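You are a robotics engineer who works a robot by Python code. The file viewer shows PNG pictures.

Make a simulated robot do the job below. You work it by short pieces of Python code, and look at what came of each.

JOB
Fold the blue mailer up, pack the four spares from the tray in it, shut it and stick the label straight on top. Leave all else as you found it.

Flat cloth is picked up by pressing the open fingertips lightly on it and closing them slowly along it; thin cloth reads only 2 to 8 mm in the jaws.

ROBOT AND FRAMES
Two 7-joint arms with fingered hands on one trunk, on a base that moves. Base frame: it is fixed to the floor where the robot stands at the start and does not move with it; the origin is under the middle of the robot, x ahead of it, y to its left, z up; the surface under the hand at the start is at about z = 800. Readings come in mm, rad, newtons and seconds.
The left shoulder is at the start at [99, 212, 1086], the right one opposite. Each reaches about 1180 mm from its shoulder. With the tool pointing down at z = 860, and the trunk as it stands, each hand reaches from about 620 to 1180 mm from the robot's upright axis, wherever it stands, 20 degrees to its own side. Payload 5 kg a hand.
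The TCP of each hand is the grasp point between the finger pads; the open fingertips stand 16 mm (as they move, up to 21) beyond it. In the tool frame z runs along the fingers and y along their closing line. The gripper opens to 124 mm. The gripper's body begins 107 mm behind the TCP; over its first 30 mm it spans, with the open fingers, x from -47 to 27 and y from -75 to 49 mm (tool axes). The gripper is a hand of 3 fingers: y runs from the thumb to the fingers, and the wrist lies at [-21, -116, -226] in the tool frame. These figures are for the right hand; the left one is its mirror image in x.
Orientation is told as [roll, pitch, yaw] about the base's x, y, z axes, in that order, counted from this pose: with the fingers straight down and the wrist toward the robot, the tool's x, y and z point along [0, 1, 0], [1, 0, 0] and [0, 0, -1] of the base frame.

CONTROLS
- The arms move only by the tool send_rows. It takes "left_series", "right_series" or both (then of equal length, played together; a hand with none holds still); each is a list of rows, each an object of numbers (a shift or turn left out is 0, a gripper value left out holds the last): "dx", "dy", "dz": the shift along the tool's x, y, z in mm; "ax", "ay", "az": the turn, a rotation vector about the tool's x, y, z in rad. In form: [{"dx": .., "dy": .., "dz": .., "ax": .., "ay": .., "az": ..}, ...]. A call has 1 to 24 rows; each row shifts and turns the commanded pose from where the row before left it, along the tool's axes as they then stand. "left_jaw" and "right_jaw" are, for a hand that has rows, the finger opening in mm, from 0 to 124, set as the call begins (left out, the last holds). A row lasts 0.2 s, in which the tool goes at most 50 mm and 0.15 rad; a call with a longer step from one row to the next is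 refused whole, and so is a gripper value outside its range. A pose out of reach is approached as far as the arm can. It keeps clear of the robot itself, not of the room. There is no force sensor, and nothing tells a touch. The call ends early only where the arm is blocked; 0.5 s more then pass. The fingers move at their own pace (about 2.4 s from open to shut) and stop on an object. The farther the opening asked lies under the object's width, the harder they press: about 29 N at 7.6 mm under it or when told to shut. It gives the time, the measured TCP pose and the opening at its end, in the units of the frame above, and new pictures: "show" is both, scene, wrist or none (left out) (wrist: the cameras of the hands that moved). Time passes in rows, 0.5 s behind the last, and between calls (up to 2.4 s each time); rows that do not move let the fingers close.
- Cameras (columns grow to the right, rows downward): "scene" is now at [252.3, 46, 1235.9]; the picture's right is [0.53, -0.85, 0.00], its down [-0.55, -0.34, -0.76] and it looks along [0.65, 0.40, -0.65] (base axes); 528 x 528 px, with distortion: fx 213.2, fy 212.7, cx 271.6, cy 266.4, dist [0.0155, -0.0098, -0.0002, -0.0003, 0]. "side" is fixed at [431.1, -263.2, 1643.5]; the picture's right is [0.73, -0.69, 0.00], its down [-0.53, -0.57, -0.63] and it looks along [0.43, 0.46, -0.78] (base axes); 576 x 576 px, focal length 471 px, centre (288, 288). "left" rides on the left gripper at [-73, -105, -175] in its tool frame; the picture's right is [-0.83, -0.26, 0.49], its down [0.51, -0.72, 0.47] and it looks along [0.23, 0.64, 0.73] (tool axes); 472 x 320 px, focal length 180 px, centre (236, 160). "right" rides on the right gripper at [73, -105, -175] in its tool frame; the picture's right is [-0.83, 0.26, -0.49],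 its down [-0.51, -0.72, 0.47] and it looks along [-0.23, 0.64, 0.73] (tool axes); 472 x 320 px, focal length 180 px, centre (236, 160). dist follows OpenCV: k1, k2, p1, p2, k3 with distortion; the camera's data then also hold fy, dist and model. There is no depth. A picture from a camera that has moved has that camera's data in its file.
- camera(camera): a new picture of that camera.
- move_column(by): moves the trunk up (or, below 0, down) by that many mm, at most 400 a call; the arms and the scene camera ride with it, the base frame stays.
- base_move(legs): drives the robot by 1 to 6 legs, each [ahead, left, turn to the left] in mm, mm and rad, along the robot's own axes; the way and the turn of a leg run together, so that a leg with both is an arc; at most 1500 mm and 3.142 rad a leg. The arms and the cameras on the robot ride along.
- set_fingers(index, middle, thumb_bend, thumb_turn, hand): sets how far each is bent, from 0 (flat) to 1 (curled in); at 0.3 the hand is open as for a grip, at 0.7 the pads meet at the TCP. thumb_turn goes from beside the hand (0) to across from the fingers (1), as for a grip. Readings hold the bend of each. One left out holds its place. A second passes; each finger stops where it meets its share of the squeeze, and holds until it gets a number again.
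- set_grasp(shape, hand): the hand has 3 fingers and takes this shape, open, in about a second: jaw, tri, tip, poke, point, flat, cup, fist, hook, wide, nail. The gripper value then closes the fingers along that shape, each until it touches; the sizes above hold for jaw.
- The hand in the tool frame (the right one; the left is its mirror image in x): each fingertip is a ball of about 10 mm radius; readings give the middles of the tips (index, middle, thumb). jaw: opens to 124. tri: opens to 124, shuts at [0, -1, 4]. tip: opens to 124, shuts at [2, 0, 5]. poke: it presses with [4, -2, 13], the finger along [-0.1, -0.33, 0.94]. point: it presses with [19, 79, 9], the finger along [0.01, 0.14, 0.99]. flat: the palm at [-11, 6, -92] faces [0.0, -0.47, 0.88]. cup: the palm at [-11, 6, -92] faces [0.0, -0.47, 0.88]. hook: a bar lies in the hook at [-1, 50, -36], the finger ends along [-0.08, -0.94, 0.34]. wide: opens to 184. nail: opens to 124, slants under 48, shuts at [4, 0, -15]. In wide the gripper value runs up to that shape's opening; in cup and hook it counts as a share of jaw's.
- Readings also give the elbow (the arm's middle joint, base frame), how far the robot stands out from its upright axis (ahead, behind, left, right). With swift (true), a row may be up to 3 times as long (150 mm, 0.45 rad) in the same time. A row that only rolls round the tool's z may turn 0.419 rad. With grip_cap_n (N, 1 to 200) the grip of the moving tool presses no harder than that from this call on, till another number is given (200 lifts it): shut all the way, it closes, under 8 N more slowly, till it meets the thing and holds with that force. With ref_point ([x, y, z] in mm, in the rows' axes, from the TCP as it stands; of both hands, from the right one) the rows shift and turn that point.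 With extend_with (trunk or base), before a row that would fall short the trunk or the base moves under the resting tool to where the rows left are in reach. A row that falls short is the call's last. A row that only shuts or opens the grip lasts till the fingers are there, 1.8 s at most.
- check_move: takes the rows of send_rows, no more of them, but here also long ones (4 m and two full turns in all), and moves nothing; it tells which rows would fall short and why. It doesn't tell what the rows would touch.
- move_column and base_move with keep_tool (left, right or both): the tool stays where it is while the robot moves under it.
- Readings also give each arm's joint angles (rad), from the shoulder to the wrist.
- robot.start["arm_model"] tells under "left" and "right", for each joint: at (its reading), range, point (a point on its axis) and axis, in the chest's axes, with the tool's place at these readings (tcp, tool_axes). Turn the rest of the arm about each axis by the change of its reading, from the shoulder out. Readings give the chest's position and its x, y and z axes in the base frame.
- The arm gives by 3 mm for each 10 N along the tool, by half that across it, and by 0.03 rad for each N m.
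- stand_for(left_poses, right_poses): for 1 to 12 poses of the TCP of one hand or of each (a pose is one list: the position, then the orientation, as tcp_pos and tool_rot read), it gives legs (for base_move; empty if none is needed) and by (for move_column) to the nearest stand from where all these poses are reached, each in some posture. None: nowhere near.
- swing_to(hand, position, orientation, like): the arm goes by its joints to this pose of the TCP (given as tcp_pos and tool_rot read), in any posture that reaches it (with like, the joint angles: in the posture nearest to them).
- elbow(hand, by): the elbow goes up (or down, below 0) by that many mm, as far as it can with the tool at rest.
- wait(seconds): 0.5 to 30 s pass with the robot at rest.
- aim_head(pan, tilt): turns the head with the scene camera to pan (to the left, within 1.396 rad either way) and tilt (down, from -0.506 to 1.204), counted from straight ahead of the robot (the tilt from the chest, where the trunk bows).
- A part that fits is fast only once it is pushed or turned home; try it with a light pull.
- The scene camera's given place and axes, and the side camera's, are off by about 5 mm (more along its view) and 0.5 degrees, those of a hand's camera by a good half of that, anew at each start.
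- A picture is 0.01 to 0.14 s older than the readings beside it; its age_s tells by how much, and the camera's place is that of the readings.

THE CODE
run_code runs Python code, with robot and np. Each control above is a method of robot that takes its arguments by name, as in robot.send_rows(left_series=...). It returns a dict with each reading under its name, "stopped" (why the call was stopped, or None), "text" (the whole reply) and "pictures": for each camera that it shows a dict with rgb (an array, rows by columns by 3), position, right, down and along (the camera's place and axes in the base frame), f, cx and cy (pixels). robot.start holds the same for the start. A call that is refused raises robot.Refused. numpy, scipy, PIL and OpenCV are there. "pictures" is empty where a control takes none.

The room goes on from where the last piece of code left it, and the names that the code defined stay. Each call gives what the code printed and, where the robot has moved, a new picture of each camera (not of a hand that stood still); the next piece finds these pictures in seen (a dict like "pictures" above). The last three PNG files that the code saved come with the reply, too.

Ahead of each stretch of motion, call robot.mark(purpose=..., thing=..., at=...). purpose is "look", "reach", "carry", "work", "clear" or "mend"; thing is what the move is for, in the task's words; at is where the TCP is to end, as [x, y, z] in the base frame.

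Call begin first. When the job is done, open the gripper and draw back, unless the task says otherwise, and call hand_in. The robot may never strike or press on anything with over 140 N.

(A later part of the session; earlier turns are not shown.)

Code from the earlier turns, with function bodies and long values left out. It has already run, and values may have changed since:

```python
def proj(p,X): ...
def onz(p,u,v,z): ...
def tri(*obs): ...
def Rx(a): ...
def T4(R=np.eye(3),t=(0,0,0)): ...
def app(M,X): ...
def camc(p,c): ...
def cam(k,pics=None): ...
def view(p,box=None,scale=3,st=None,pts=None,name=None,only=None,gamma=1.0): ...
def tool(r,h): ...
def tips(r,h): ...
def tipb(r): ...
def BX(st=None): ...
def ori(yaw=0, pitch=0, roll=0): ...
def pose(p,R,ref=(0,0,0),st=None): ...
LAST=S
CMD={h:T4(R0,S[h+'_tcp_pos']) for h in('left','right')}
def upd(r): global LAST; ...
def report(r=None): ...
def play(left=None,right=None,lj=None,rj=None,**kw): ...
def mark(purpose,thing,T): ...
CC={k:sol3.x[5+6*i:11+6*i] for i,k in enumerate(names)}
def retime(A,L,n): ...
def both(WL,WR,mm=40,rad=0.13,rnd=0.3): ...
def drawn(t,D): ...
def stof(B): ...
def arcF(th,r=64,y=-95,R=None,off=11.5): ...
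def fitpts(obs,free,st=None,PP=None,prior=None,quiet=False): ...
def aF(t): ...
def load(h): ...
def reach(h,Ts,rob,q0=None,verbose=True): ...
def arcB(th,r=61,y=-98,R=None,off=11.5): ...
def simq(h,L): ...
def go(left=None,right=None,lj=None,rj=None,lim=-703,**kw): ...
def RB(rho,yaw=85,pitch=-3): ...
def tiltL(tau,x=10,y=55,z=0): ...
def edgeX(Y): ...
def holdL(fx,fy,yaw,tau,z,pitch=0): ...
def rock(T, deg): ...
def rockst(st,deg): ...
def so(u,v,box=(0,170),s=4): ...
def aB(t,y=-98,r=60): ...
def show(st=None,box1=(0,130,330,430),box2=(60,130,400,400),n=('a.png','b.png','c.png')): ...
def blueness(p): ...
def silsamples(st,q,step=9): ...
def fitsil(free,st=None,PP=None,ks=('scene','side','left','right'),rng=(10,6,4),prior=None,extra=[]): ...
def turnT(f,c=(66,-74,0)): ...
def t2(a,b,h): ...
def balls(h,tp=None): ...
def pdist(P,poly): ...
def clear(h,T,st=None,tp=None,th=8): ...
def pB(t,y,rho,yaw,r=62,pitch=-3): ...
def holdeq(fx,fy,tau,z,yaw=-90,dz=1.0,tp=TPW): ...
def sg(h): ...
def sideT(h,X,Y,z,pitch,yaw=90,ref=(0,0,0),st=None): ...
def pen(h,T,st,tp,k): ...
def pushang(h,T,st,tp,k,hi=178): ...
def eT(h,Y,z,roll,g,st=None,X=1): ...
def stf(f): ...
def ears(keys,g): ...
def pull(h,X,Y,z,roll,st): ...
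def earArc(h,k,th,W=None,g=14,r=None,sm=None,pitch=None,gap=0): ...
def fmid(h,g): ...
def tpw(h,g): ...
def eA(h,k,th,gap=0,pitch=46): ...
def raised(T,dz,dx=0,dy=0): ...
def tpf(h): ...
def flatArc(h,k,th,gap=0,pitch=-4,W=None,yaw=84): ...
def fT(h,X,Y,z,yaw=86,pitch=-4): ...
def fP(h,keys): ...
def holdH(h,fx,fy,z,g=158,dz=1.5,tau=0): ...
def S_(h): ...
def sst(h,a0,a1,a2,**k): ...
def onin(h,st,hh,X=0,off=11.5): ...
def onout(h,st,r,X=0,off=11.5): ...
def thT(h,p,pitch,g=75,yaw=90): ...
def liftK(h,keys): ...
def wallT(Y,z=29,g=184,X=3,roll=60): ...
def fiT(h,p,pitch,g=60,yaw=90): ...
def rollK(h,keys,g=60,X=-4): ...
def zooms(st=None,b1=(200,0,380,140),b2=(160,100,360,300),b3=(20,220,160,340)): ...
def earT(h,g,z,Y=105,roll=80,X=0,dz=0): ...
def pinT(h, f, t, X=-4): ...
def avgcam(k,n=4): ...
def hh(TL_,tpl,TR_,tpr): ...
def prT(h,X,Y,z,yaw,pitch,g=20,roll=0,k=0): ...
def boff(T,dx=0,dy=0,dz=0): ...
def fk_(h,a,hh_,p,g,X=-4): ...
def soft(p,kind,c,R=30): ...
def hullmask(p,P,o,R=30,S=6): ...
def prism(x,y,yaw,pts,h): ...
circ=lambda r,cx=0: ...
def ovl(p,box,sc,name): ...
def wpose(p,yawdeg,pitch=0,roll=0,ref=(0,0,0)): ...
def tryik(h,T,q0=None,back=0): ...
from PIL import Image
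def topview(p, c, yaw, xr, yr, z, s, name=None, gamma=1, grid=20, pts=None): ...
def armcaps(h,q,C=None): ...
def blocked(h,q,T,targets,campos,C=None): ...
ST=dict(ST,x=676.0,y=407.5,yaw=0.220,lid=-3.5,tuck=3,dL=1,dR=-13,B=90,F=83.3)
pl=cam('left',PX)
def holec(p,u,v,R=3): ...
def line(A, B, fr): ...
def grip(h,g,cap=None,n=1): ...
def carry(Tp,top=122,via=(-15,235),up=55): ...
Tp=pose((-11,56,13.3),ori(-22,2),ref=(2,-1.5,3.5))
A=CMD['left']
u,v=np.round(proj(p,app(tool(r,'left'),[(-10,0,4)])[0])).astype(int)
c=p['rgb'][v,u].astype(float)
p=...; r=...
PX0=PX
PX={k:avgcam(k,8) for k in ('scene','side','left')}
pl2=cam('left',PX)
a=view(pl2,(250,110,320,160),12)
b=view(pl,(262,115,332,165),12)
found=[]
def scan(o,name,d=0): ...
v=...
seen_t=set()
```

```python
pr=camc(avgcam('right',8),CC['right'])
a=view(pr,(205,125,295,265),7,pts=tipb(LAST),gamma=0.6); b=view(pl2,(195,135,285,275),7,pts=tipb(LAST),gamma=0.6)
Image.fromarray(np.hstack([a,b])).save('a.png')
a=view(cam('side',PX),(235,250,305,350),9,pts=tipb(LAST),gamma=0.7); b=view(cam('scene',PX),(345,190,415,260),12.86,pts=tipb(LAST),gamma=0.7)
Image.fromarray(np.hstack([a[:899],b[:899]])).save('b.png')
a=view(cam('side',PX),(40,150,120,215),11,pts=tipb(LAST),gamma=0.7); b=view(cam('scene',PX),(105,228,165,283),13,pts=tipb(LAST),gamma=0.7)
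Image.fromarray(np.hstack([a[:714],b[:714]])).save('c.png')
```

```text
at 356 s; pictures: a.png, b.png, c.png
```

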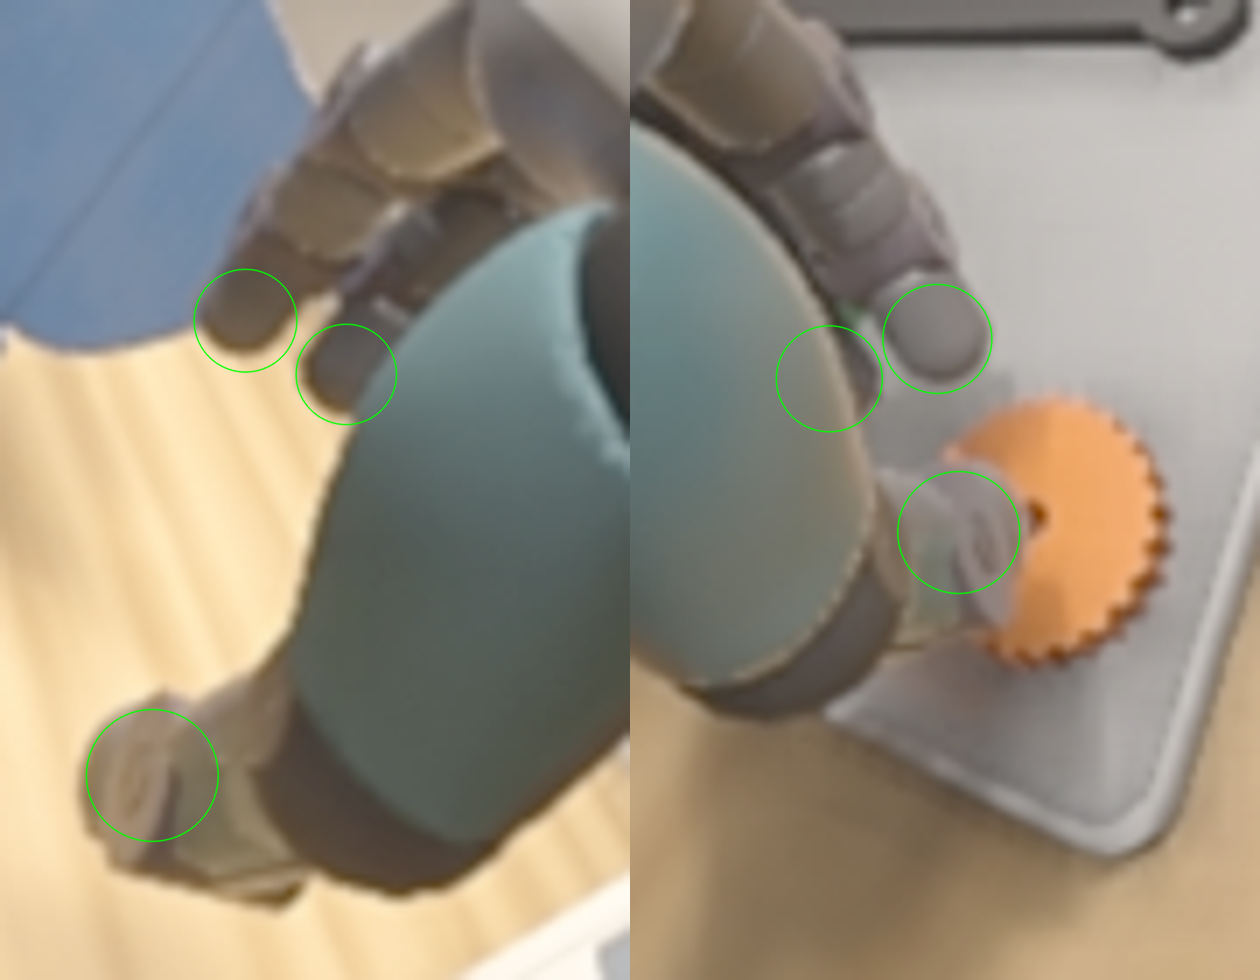

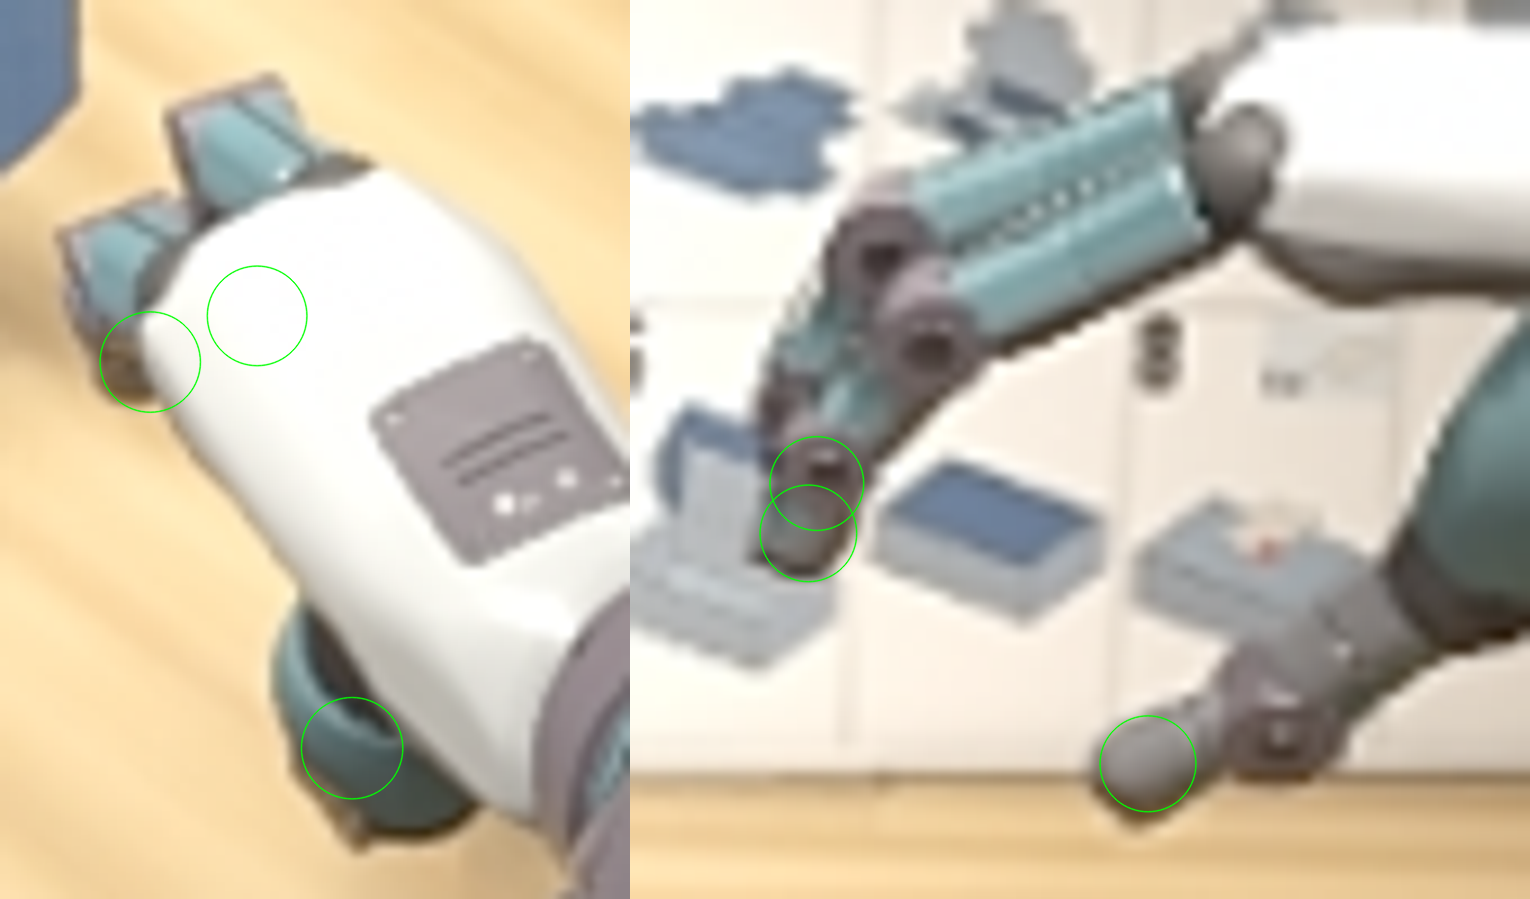

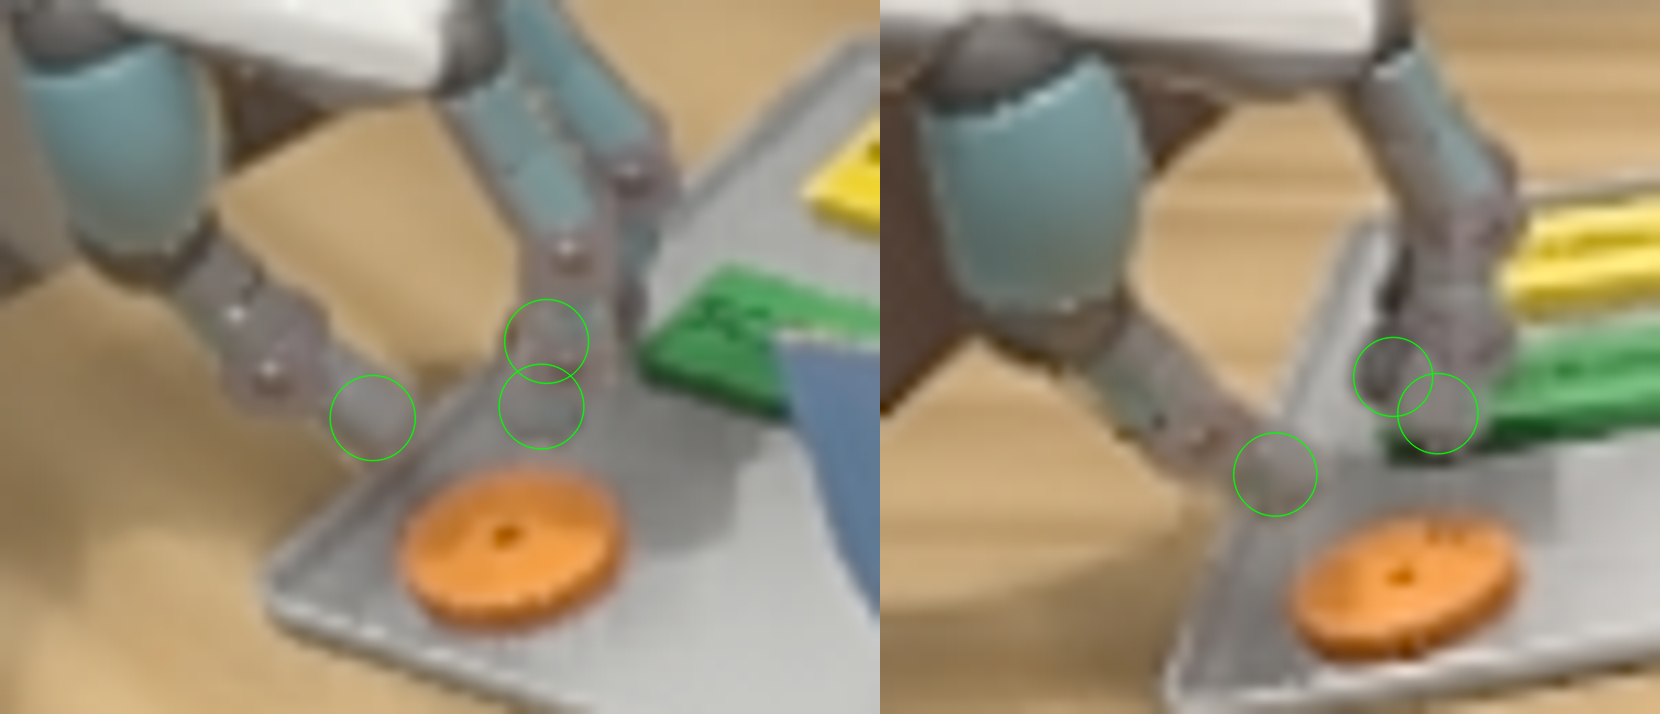

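```python
pl2=cam('left',PX); pd2=cam('side',PX); ps2=cam('scene',PX)
hs=holec(pd2,60+417/16,184+235/16,2); hc=holec(ps2,122+(1315-832)/20.8,260+257/20.8,2); hl=(232+318/16,185+388/16)
X,res=tri((pl2,*hl),(pd2,*hs),(ps2,*hc)); print(X,res,[np.round(onz(p,*u,811),1) for p,u in((pl2,hl),(pd2,hs),(ps2,hc))])
GC=onz(pl2,*hl,812)[:2]
Tn=wpose((GC[0],GC[1],840),-24,0,0,ref=(-3,0,0))
mark('mend','orange gear spare',wpose((GC[0],GC[1],802),-24,0,0,ref=(-3,0,0)))
r=upd(robot.set_grasp(shape='nail',hand='left')); print(r['left_finger_gap'],r['left_fingertips'],r['left_bend'])
r=play(line(CMD['left'],Tn,[.2,.4,.6,.8,.92,1]),lj=57,grip_cap_n=6); print(r['left_finger_gap'],r['left_fingertips'],r['left_bend'],np.round(tips(r,'left'),1))
PX={k:avgcam(k,6) for k in ('scene','side','left')}; PX['right']=PX0['right']
a=view(cam('side',PX),(30,145,130,225),8.5,pts=tipb(LAST),gamma=0.7); b=view(cam('scene',PX),(98,222,173,285),10.8,pts=tipb(LAST),gamma=0.7)
Image.fromarray(np.hstack([a[:679],b[:679]])).save('a.png')
view(cam('left',PX),(150,100,330,280),5,pts=tipb(LAST),gamma=0.7,name='b.png')
```

```text
[714.57852435 809.66480373 815.9898973 ] [array([-0.1, -0.2]), array([0.1, 0. ]), array([-0.1,  0. ])] [array([717.3, 810.3, 811. ]), array([716.3, 816.2, 811. ]), array([720.8, 815.2, 811. ])]
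115.4 [[-0.8, 69.8, 3.6], [12.5, -2.7, -53.5], [0.1, -71.4, 3.1]] [0.32, 0.92, 0.31, 0.98]
59.5 [[-1.1, 37.6, -6.7], [13.0, -4.2, -56.2], [-0.4, -39.5, -5.6]] [0.57, 0.93, 0.45, 1.0] [[751.4 797.6 846.3]
 [719.3 827.5 896.1]
 [681.2 829.6 845.8]]
at 359 s; pictures: scene, left, side, a.png, b.png
```

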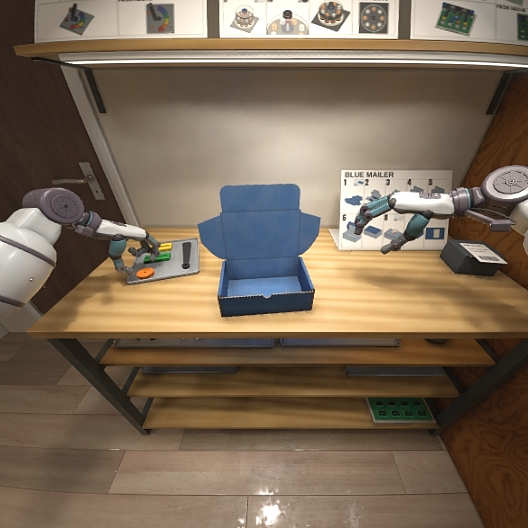

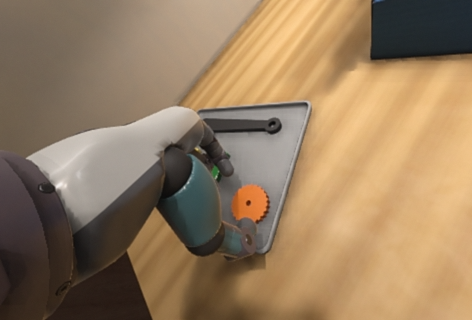

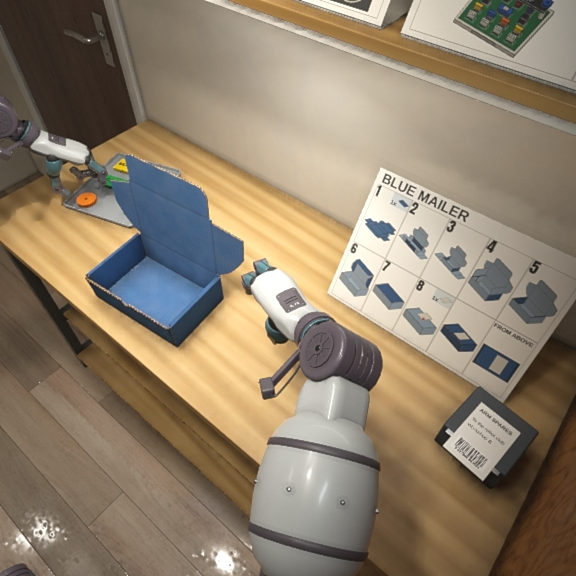

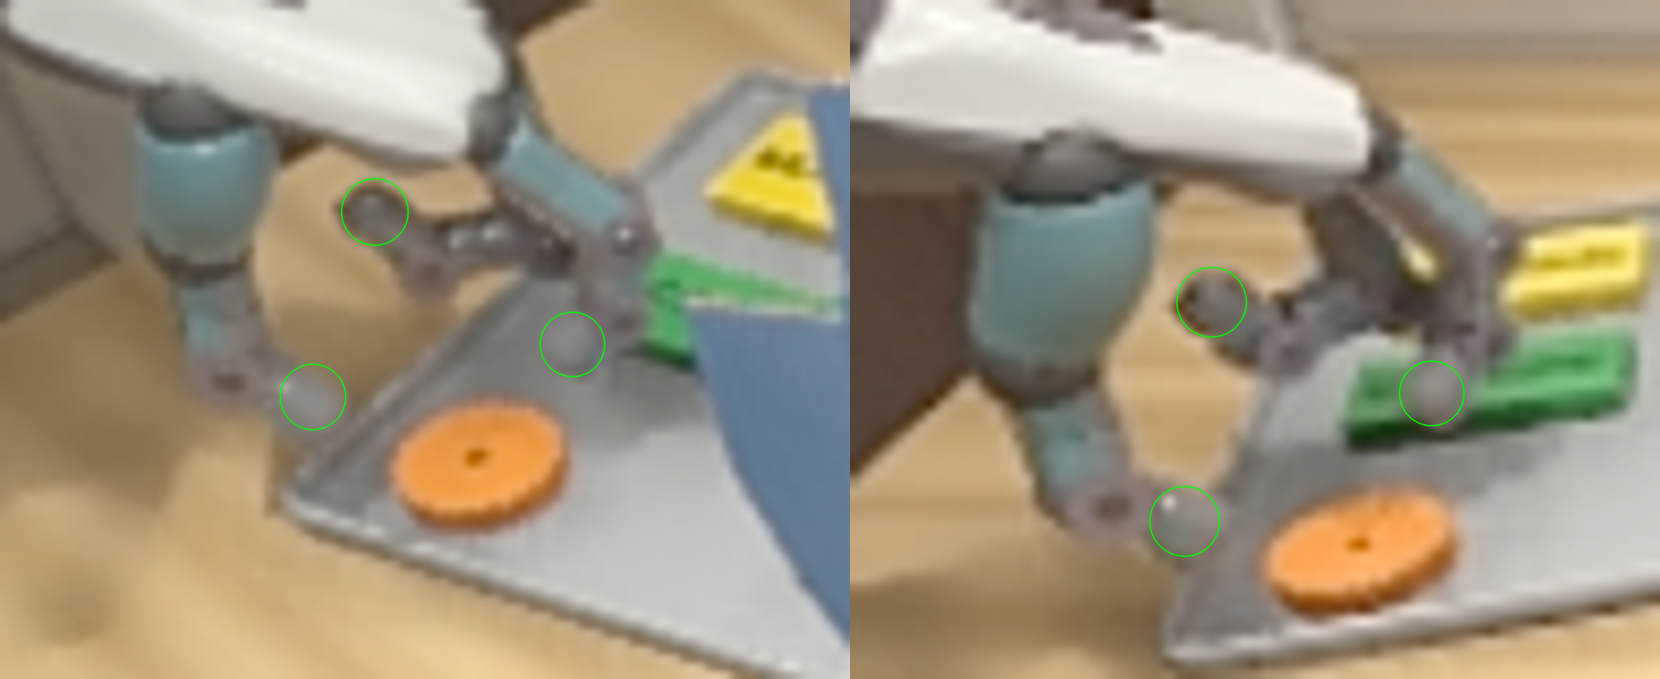

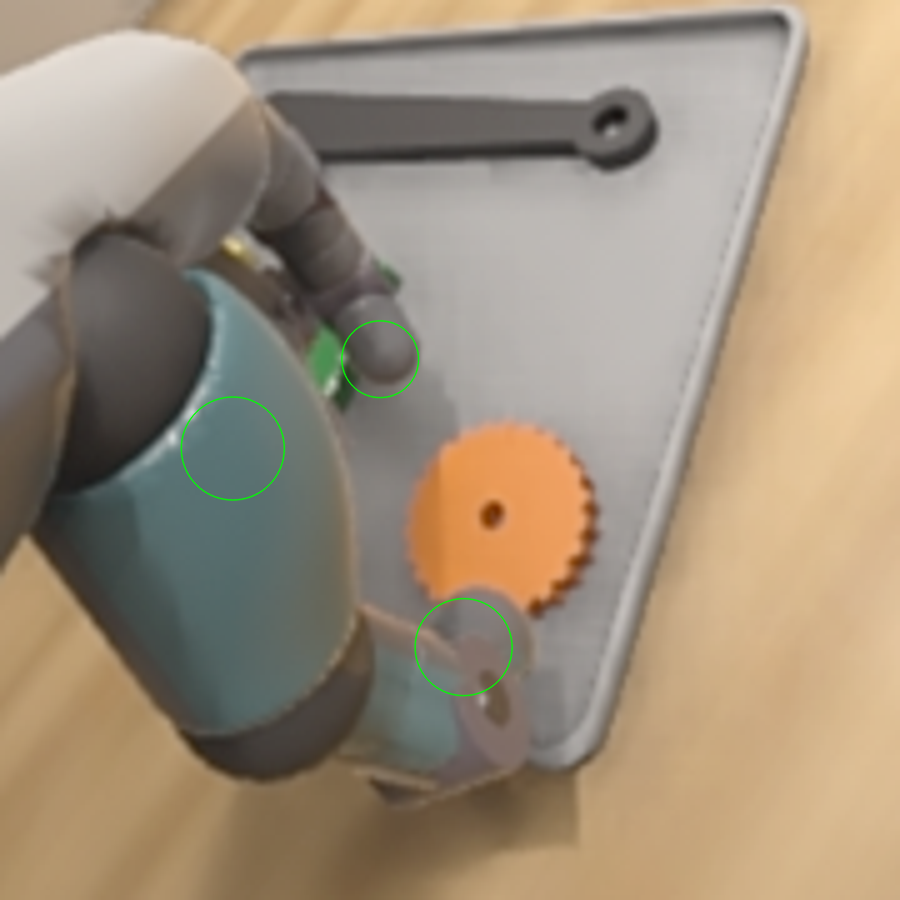

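```python
pl3=cam('left',PX); hl=holec(pl3,248.4,202.8,4); print(hl,[np.round(onz(pl3,*hl,z),1) for z in(811,815)])
print(robot.check_move(left_series=[dict(dx=0.0)])['text'])
GC=onz(pl3,hl[0]+0.25,hl[1]+0.15,813)[:2]
Tg=wpose((GC[0],GC[1],814.0),-24,-0.5,0,ref=(-1.2,-1.0,-6.2))
mark('mend','orange gear spare',Tg)
r=play(line(CMD['left'],Tg,[.5,.85,1])); print(r['left_finger_gap'],r['left_fingertips'],np.round(tips(r,'left'),1),np.round(np.array(r['left_tcp_pos'])-Tg[:3,3],1),r['left_tool_rot'])
PX={k:avgcam(k,6) for k in ('scene','side','left')}; PX['right']=PX0['right']
a=view(cam('side',PX),(40,165,120,220),10.5,gamma=0.7); b=view(cam('scene',PX),(108,243,168,285),13.75,gamma=0.7)
Image.fromarray(np.hstack([a[:577],b[:577]])).save('a.png')
view(cam('left',PX),(190,140,300,270),7,pts=tipb(LAST),gamma=0.7,name='b.png')
```

```text
(np.float64(248.48724865129967), np.float64(203.03506620892594)) [array([716.9, 809.3, 811. ]), array([714.5, 808.9, 815. ])]
every row is in reach
left fingertips at the last pose, as now bent (base frame): [[752.0, 797.0, 847.0], [720.0, 826.0, 896.0], [681.0, 828.0, 845.0]]
56.6 [[-2.5, 37.9, -7.8], [13.6, -4.0, -57.3], [-2.6, -40.1, -9.3]] [[749.7 790.1 816.2]
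 [718.5 822.  865.9]
 [678.4 821.6 818.4]] [-0.7 -2.   0.9] [-0.008, 0.009, -0.416]
at 360 s; pictures: scene, left, side, a.png, b.png
```

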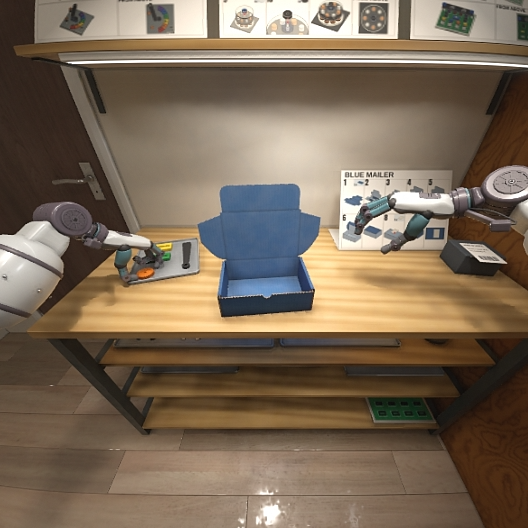

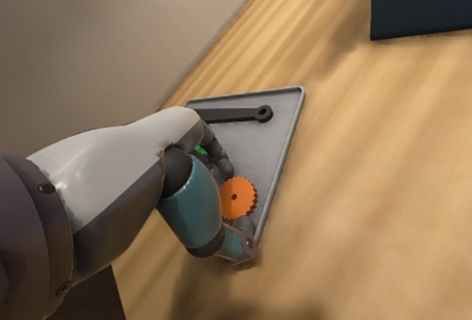

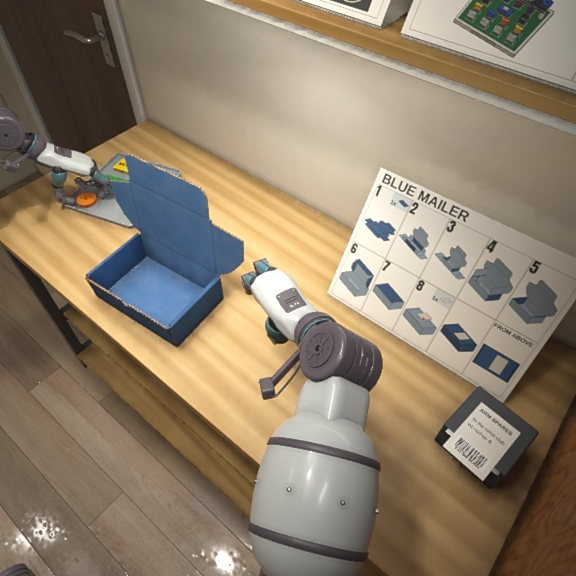

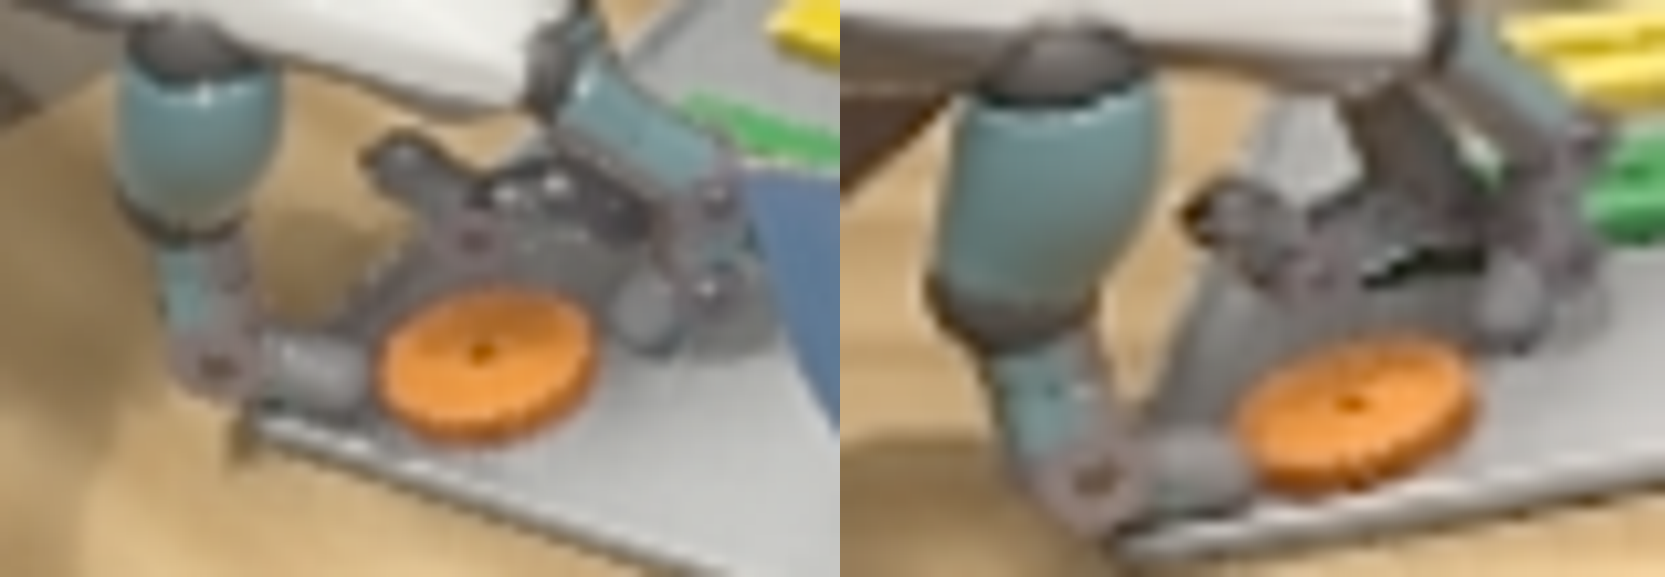

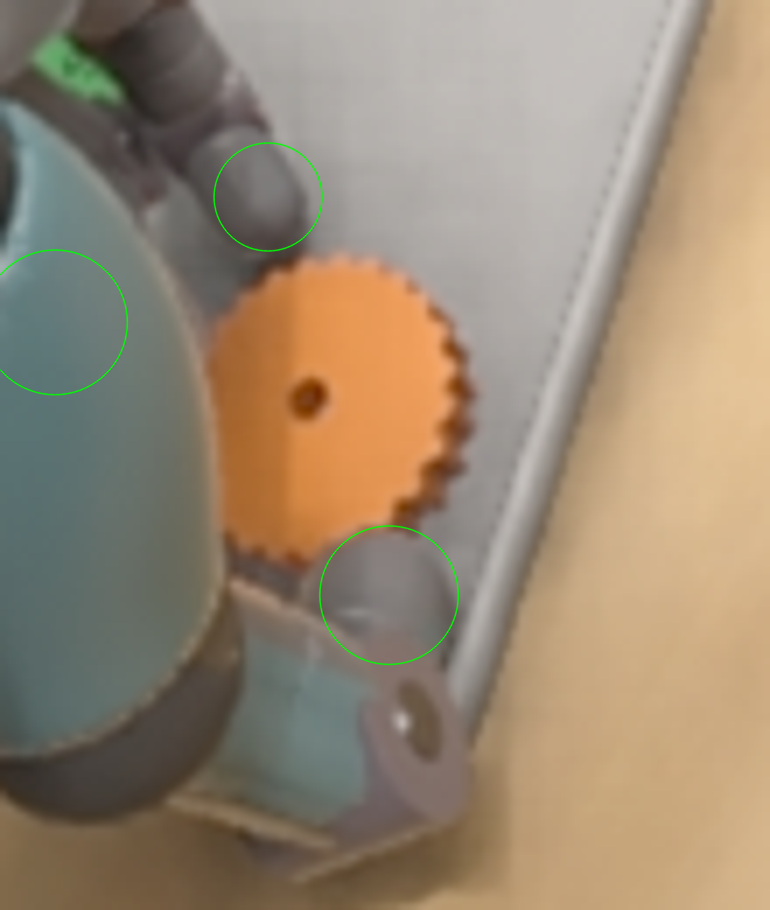

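```python
pl4=cam('left',PX); pd4=cam('side',PX); ps4=cam('scene',PX)
hl=(190+309/7,140+398/7); hs=holec(pd4,40+484/10.5,165+351/10.5,2); hc=holec(ps4,108+(1353-840)/13.75,243+403/13.75,2)
X,res=tri((pl4,*hl),(pd4,*hs),(ps4,*hc)); print(X,res,[np.round(onz(p,*u,811),1) for p,u in((pl4,hl),(pd4,hs),(ps4,hc))])
Tm=tool(LAST,'left'); print(app(np.linalg.inv(Tm),X),app(np.linalg.inv(Tm),onz(pl4,*hl,811)))
tp=tips(LAST,'left'); pts=[[*tp[0],8.5],[*tp[1],8.5],[*tp[2],10.5]]
a=view(pd4,(50,170,115,215),13,gamma=0.8,pts=pts); b=view(ps4,(115,250,165,285),16.72,gamma=0.8,pts=pts)
c=view(pd4,(50,170,115,215),13,gamma=0.8); d=view(ps4,(115,250,165,285),16.72,gamma=0.8)
Image.fromarray(np.vstack([np.hstack([a[:584],b[:584]]),np.hstack([c[:584],d[:584]])])).save('a.png')
# lever ring as a fixed mark in all views
for nm,p,uv in(('hover',pl,(262+(1133-840)/12,115+345/12)),('l2',pl2,(250+297/12,110+302/12)),('l3',pl3,(150+611/5,100+123/5))):
    print(nm,np.round(onz(p,*uv,811),1),np.round(onz(p,*uv,816),1))
view(pl4,(225,75,315,135),10,name='b.png')
```

```text
[715.50013095 810.52238595 816.9397737 ] [array([-1.6, -1.4]), array([-0.2,  0.5]), array([-0.2,  0.3])] [array([716.8, 811.1, 811. ]), array([719. , 819.5, 811. ]), array([724.1, 817.7, 811. ])]
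[ 2.31379677 -1.67186865 -8.24383417] [ 3.41017428 -0.67842585 -2.32134254]
hover [773.6 697.  811. ] [770.  698.7 816. ]
l2 [775.6 696.4 811. ] [771.3 698.5 816. ]
l3 [775.4 696.  811. ] [771.  698.3 816. ]
at 360 s; pictures: a.png, b.png
```

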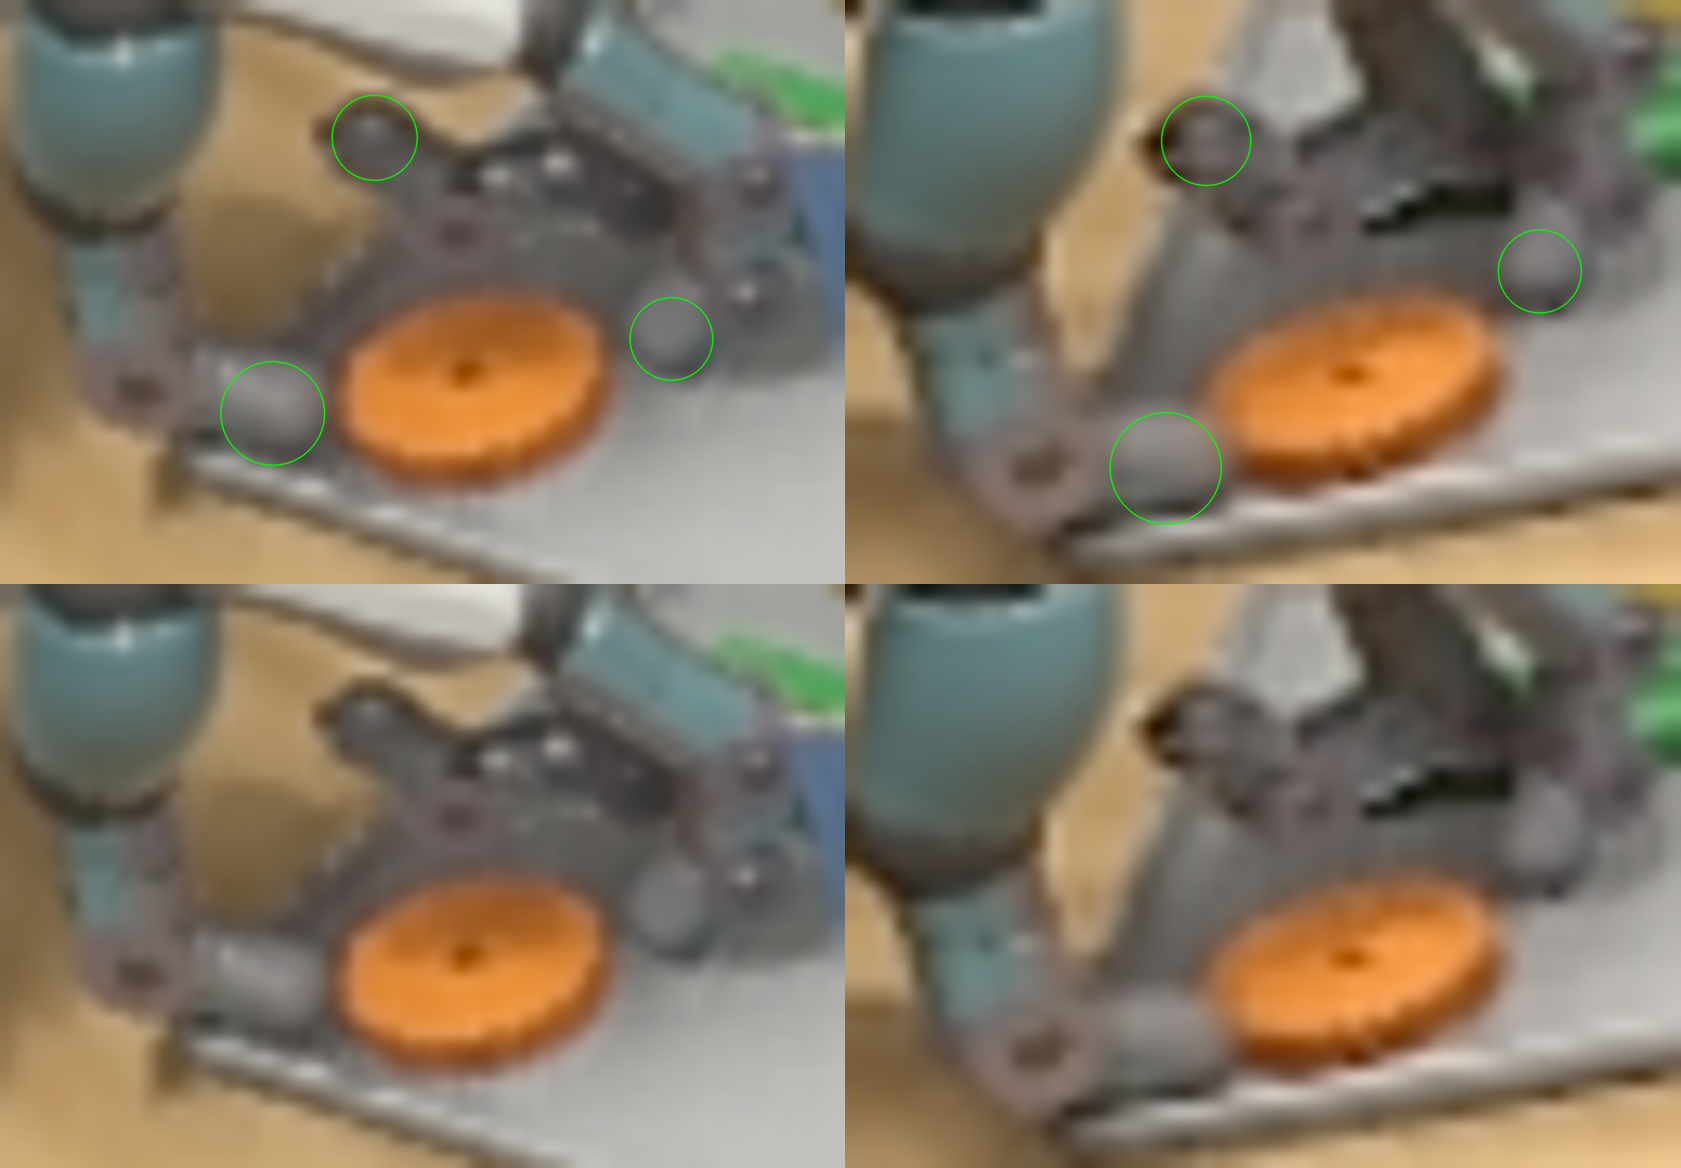

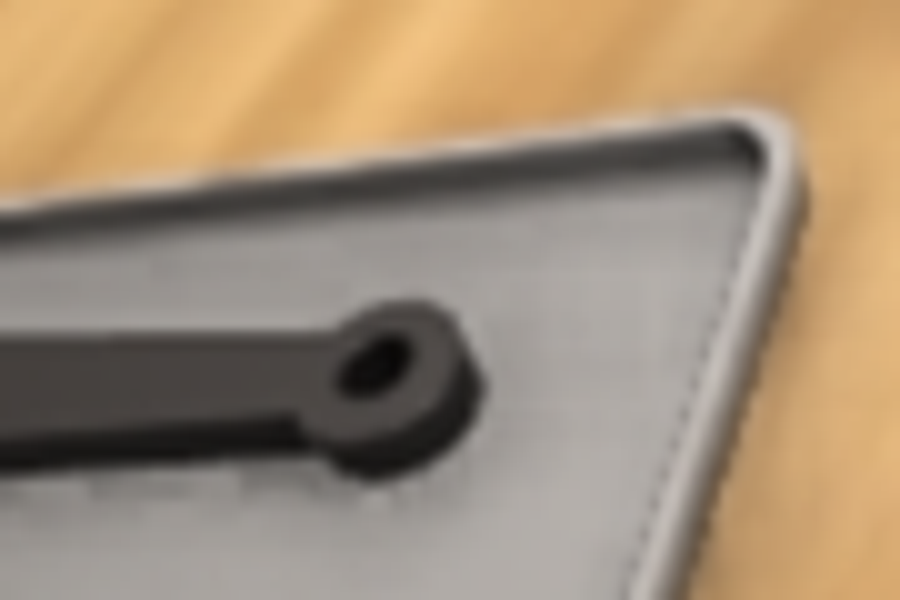

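```python
A=CMD['left']; T=A@T4(np.eye(3),(2.5,3.0,4.0))
r=play(line(A,T,[.35,.7,1,1,1]),lj=0,grip_cap_n=6); print(r['left_finger_gap'],r['left_fingertips'],r['left_bend'],np.round(tips(r,'left'),1),np.round(np.array(r['left_tcp_pos'])-T[:3,3],1),r['left_tool_rot'])
def look3(n=4,side=(50,165,120,215),scene=(112,245,168,285),left=(190,140,300,270)):
    global PX
    PX=dict(PX,**{k:avgcam(k,n) for k in ('scene','side','left')})
    a=view(cam('side',PX),side,560/(side[3]-side[1]),gamma=0.8); b=view(cam('scene',PX),scene,560/(scene[3]-scene[1]),gamma=0.8)
    Image.fromarray(np.hstack([a[:558],b[:558]])).save('a.png')
    view(cam('left',PX),left,900/(left[3]-left[1]),pts=tipb(LAST),gamma=0.7,name='b.png')
look3()
```

```text
39.4 [[-4.0, 29.5, -15.5], [12.5, -4.1, -69.2], [-2.7, -31.8, -15.8]] [0.69, 1.0, 0.5, 1.0] [[744.8 794.5 819. ]
 [721.4 823.3 872.9]
 [689.2 820.4 820. ]] [-1.2 -0.8  0. ] [-0.008, 0.011, -0.416]
at 362 s; pictures: scene, left, side, a.png, b.png
```

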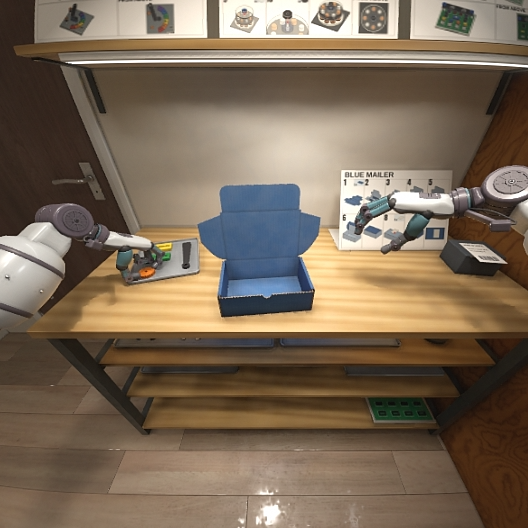

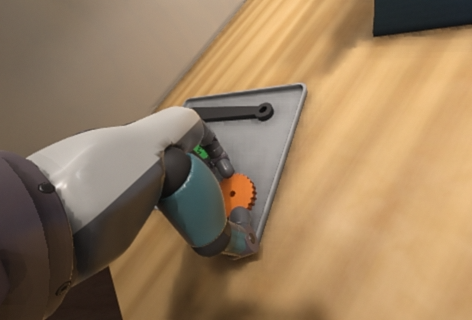

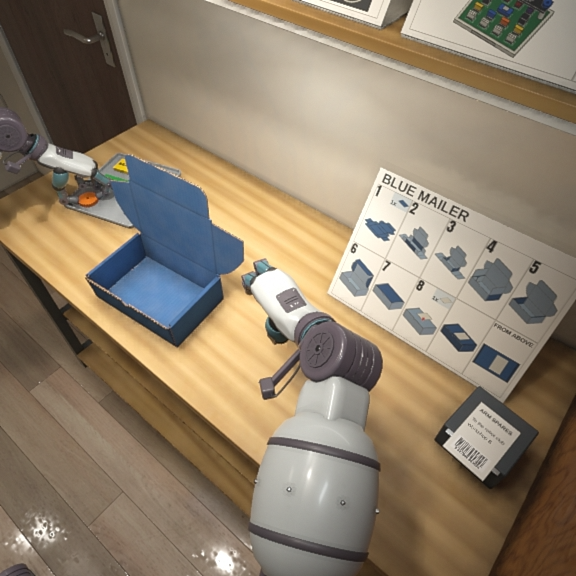

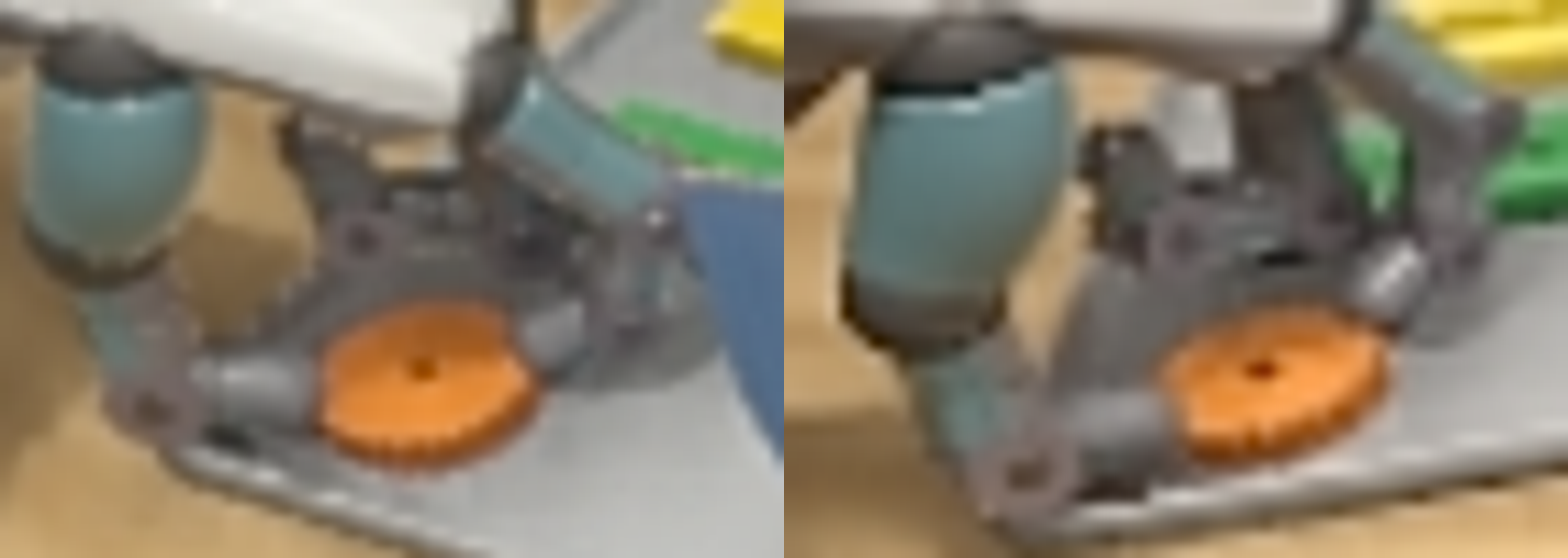

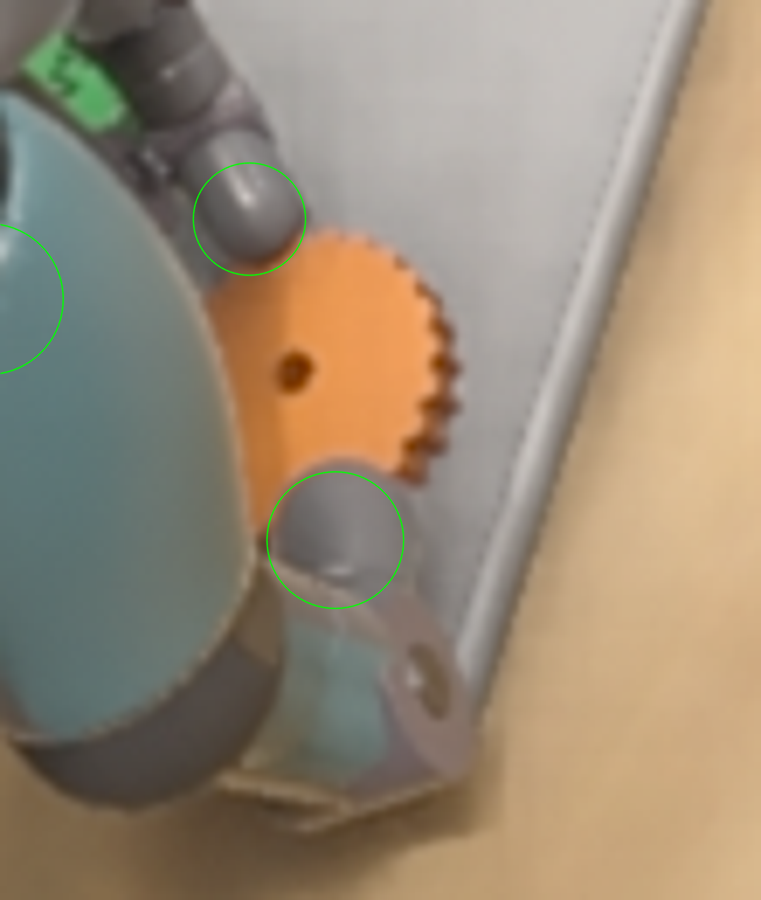

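```python
A=CMD['left']; B_=raised(A,-3)
r=play([B_,B_]); print(r['left_finger_gap'],r['left_fingertips'],np.round(tips(r,'left'),1),np.round(np.array(r['left_tcp_pos'])-B_[:3,3],1))
mark('carry','orange gear spare',app(BX(),(-8,50,0)))
r=play([raised(A,5),raised(A,13),raised(A,23),raised(A,36)]); print(r['left_finger_gap'],r['left_fingertips'],np.round(tips(r,'left'),1))
look3(side=(45,150,125,215),scene=(105,232,168,285))
```

```text
39.8 [[-4.0, 29.5, -15.5], [12.2, -2.1, -69.5], [-3.9, -31.6, -16.3]] [[744.5 794.9 818.6]
 [722.8 822.7 872.7]
 [688.7 819.7 819.9]] [-1.4 -0.4  2.5]
39.1 [[-3.8, 29.2, -14.5], [13.0, -2.9, -71.8], [-4.1, -31.0, -16.1]] [[744.5 795.5 853.9]
 [722.7 824.  911.4]
 [689.3 819.5 856.2]]
at 364 s; pictures: scene, left, side, a.png, b.png
```

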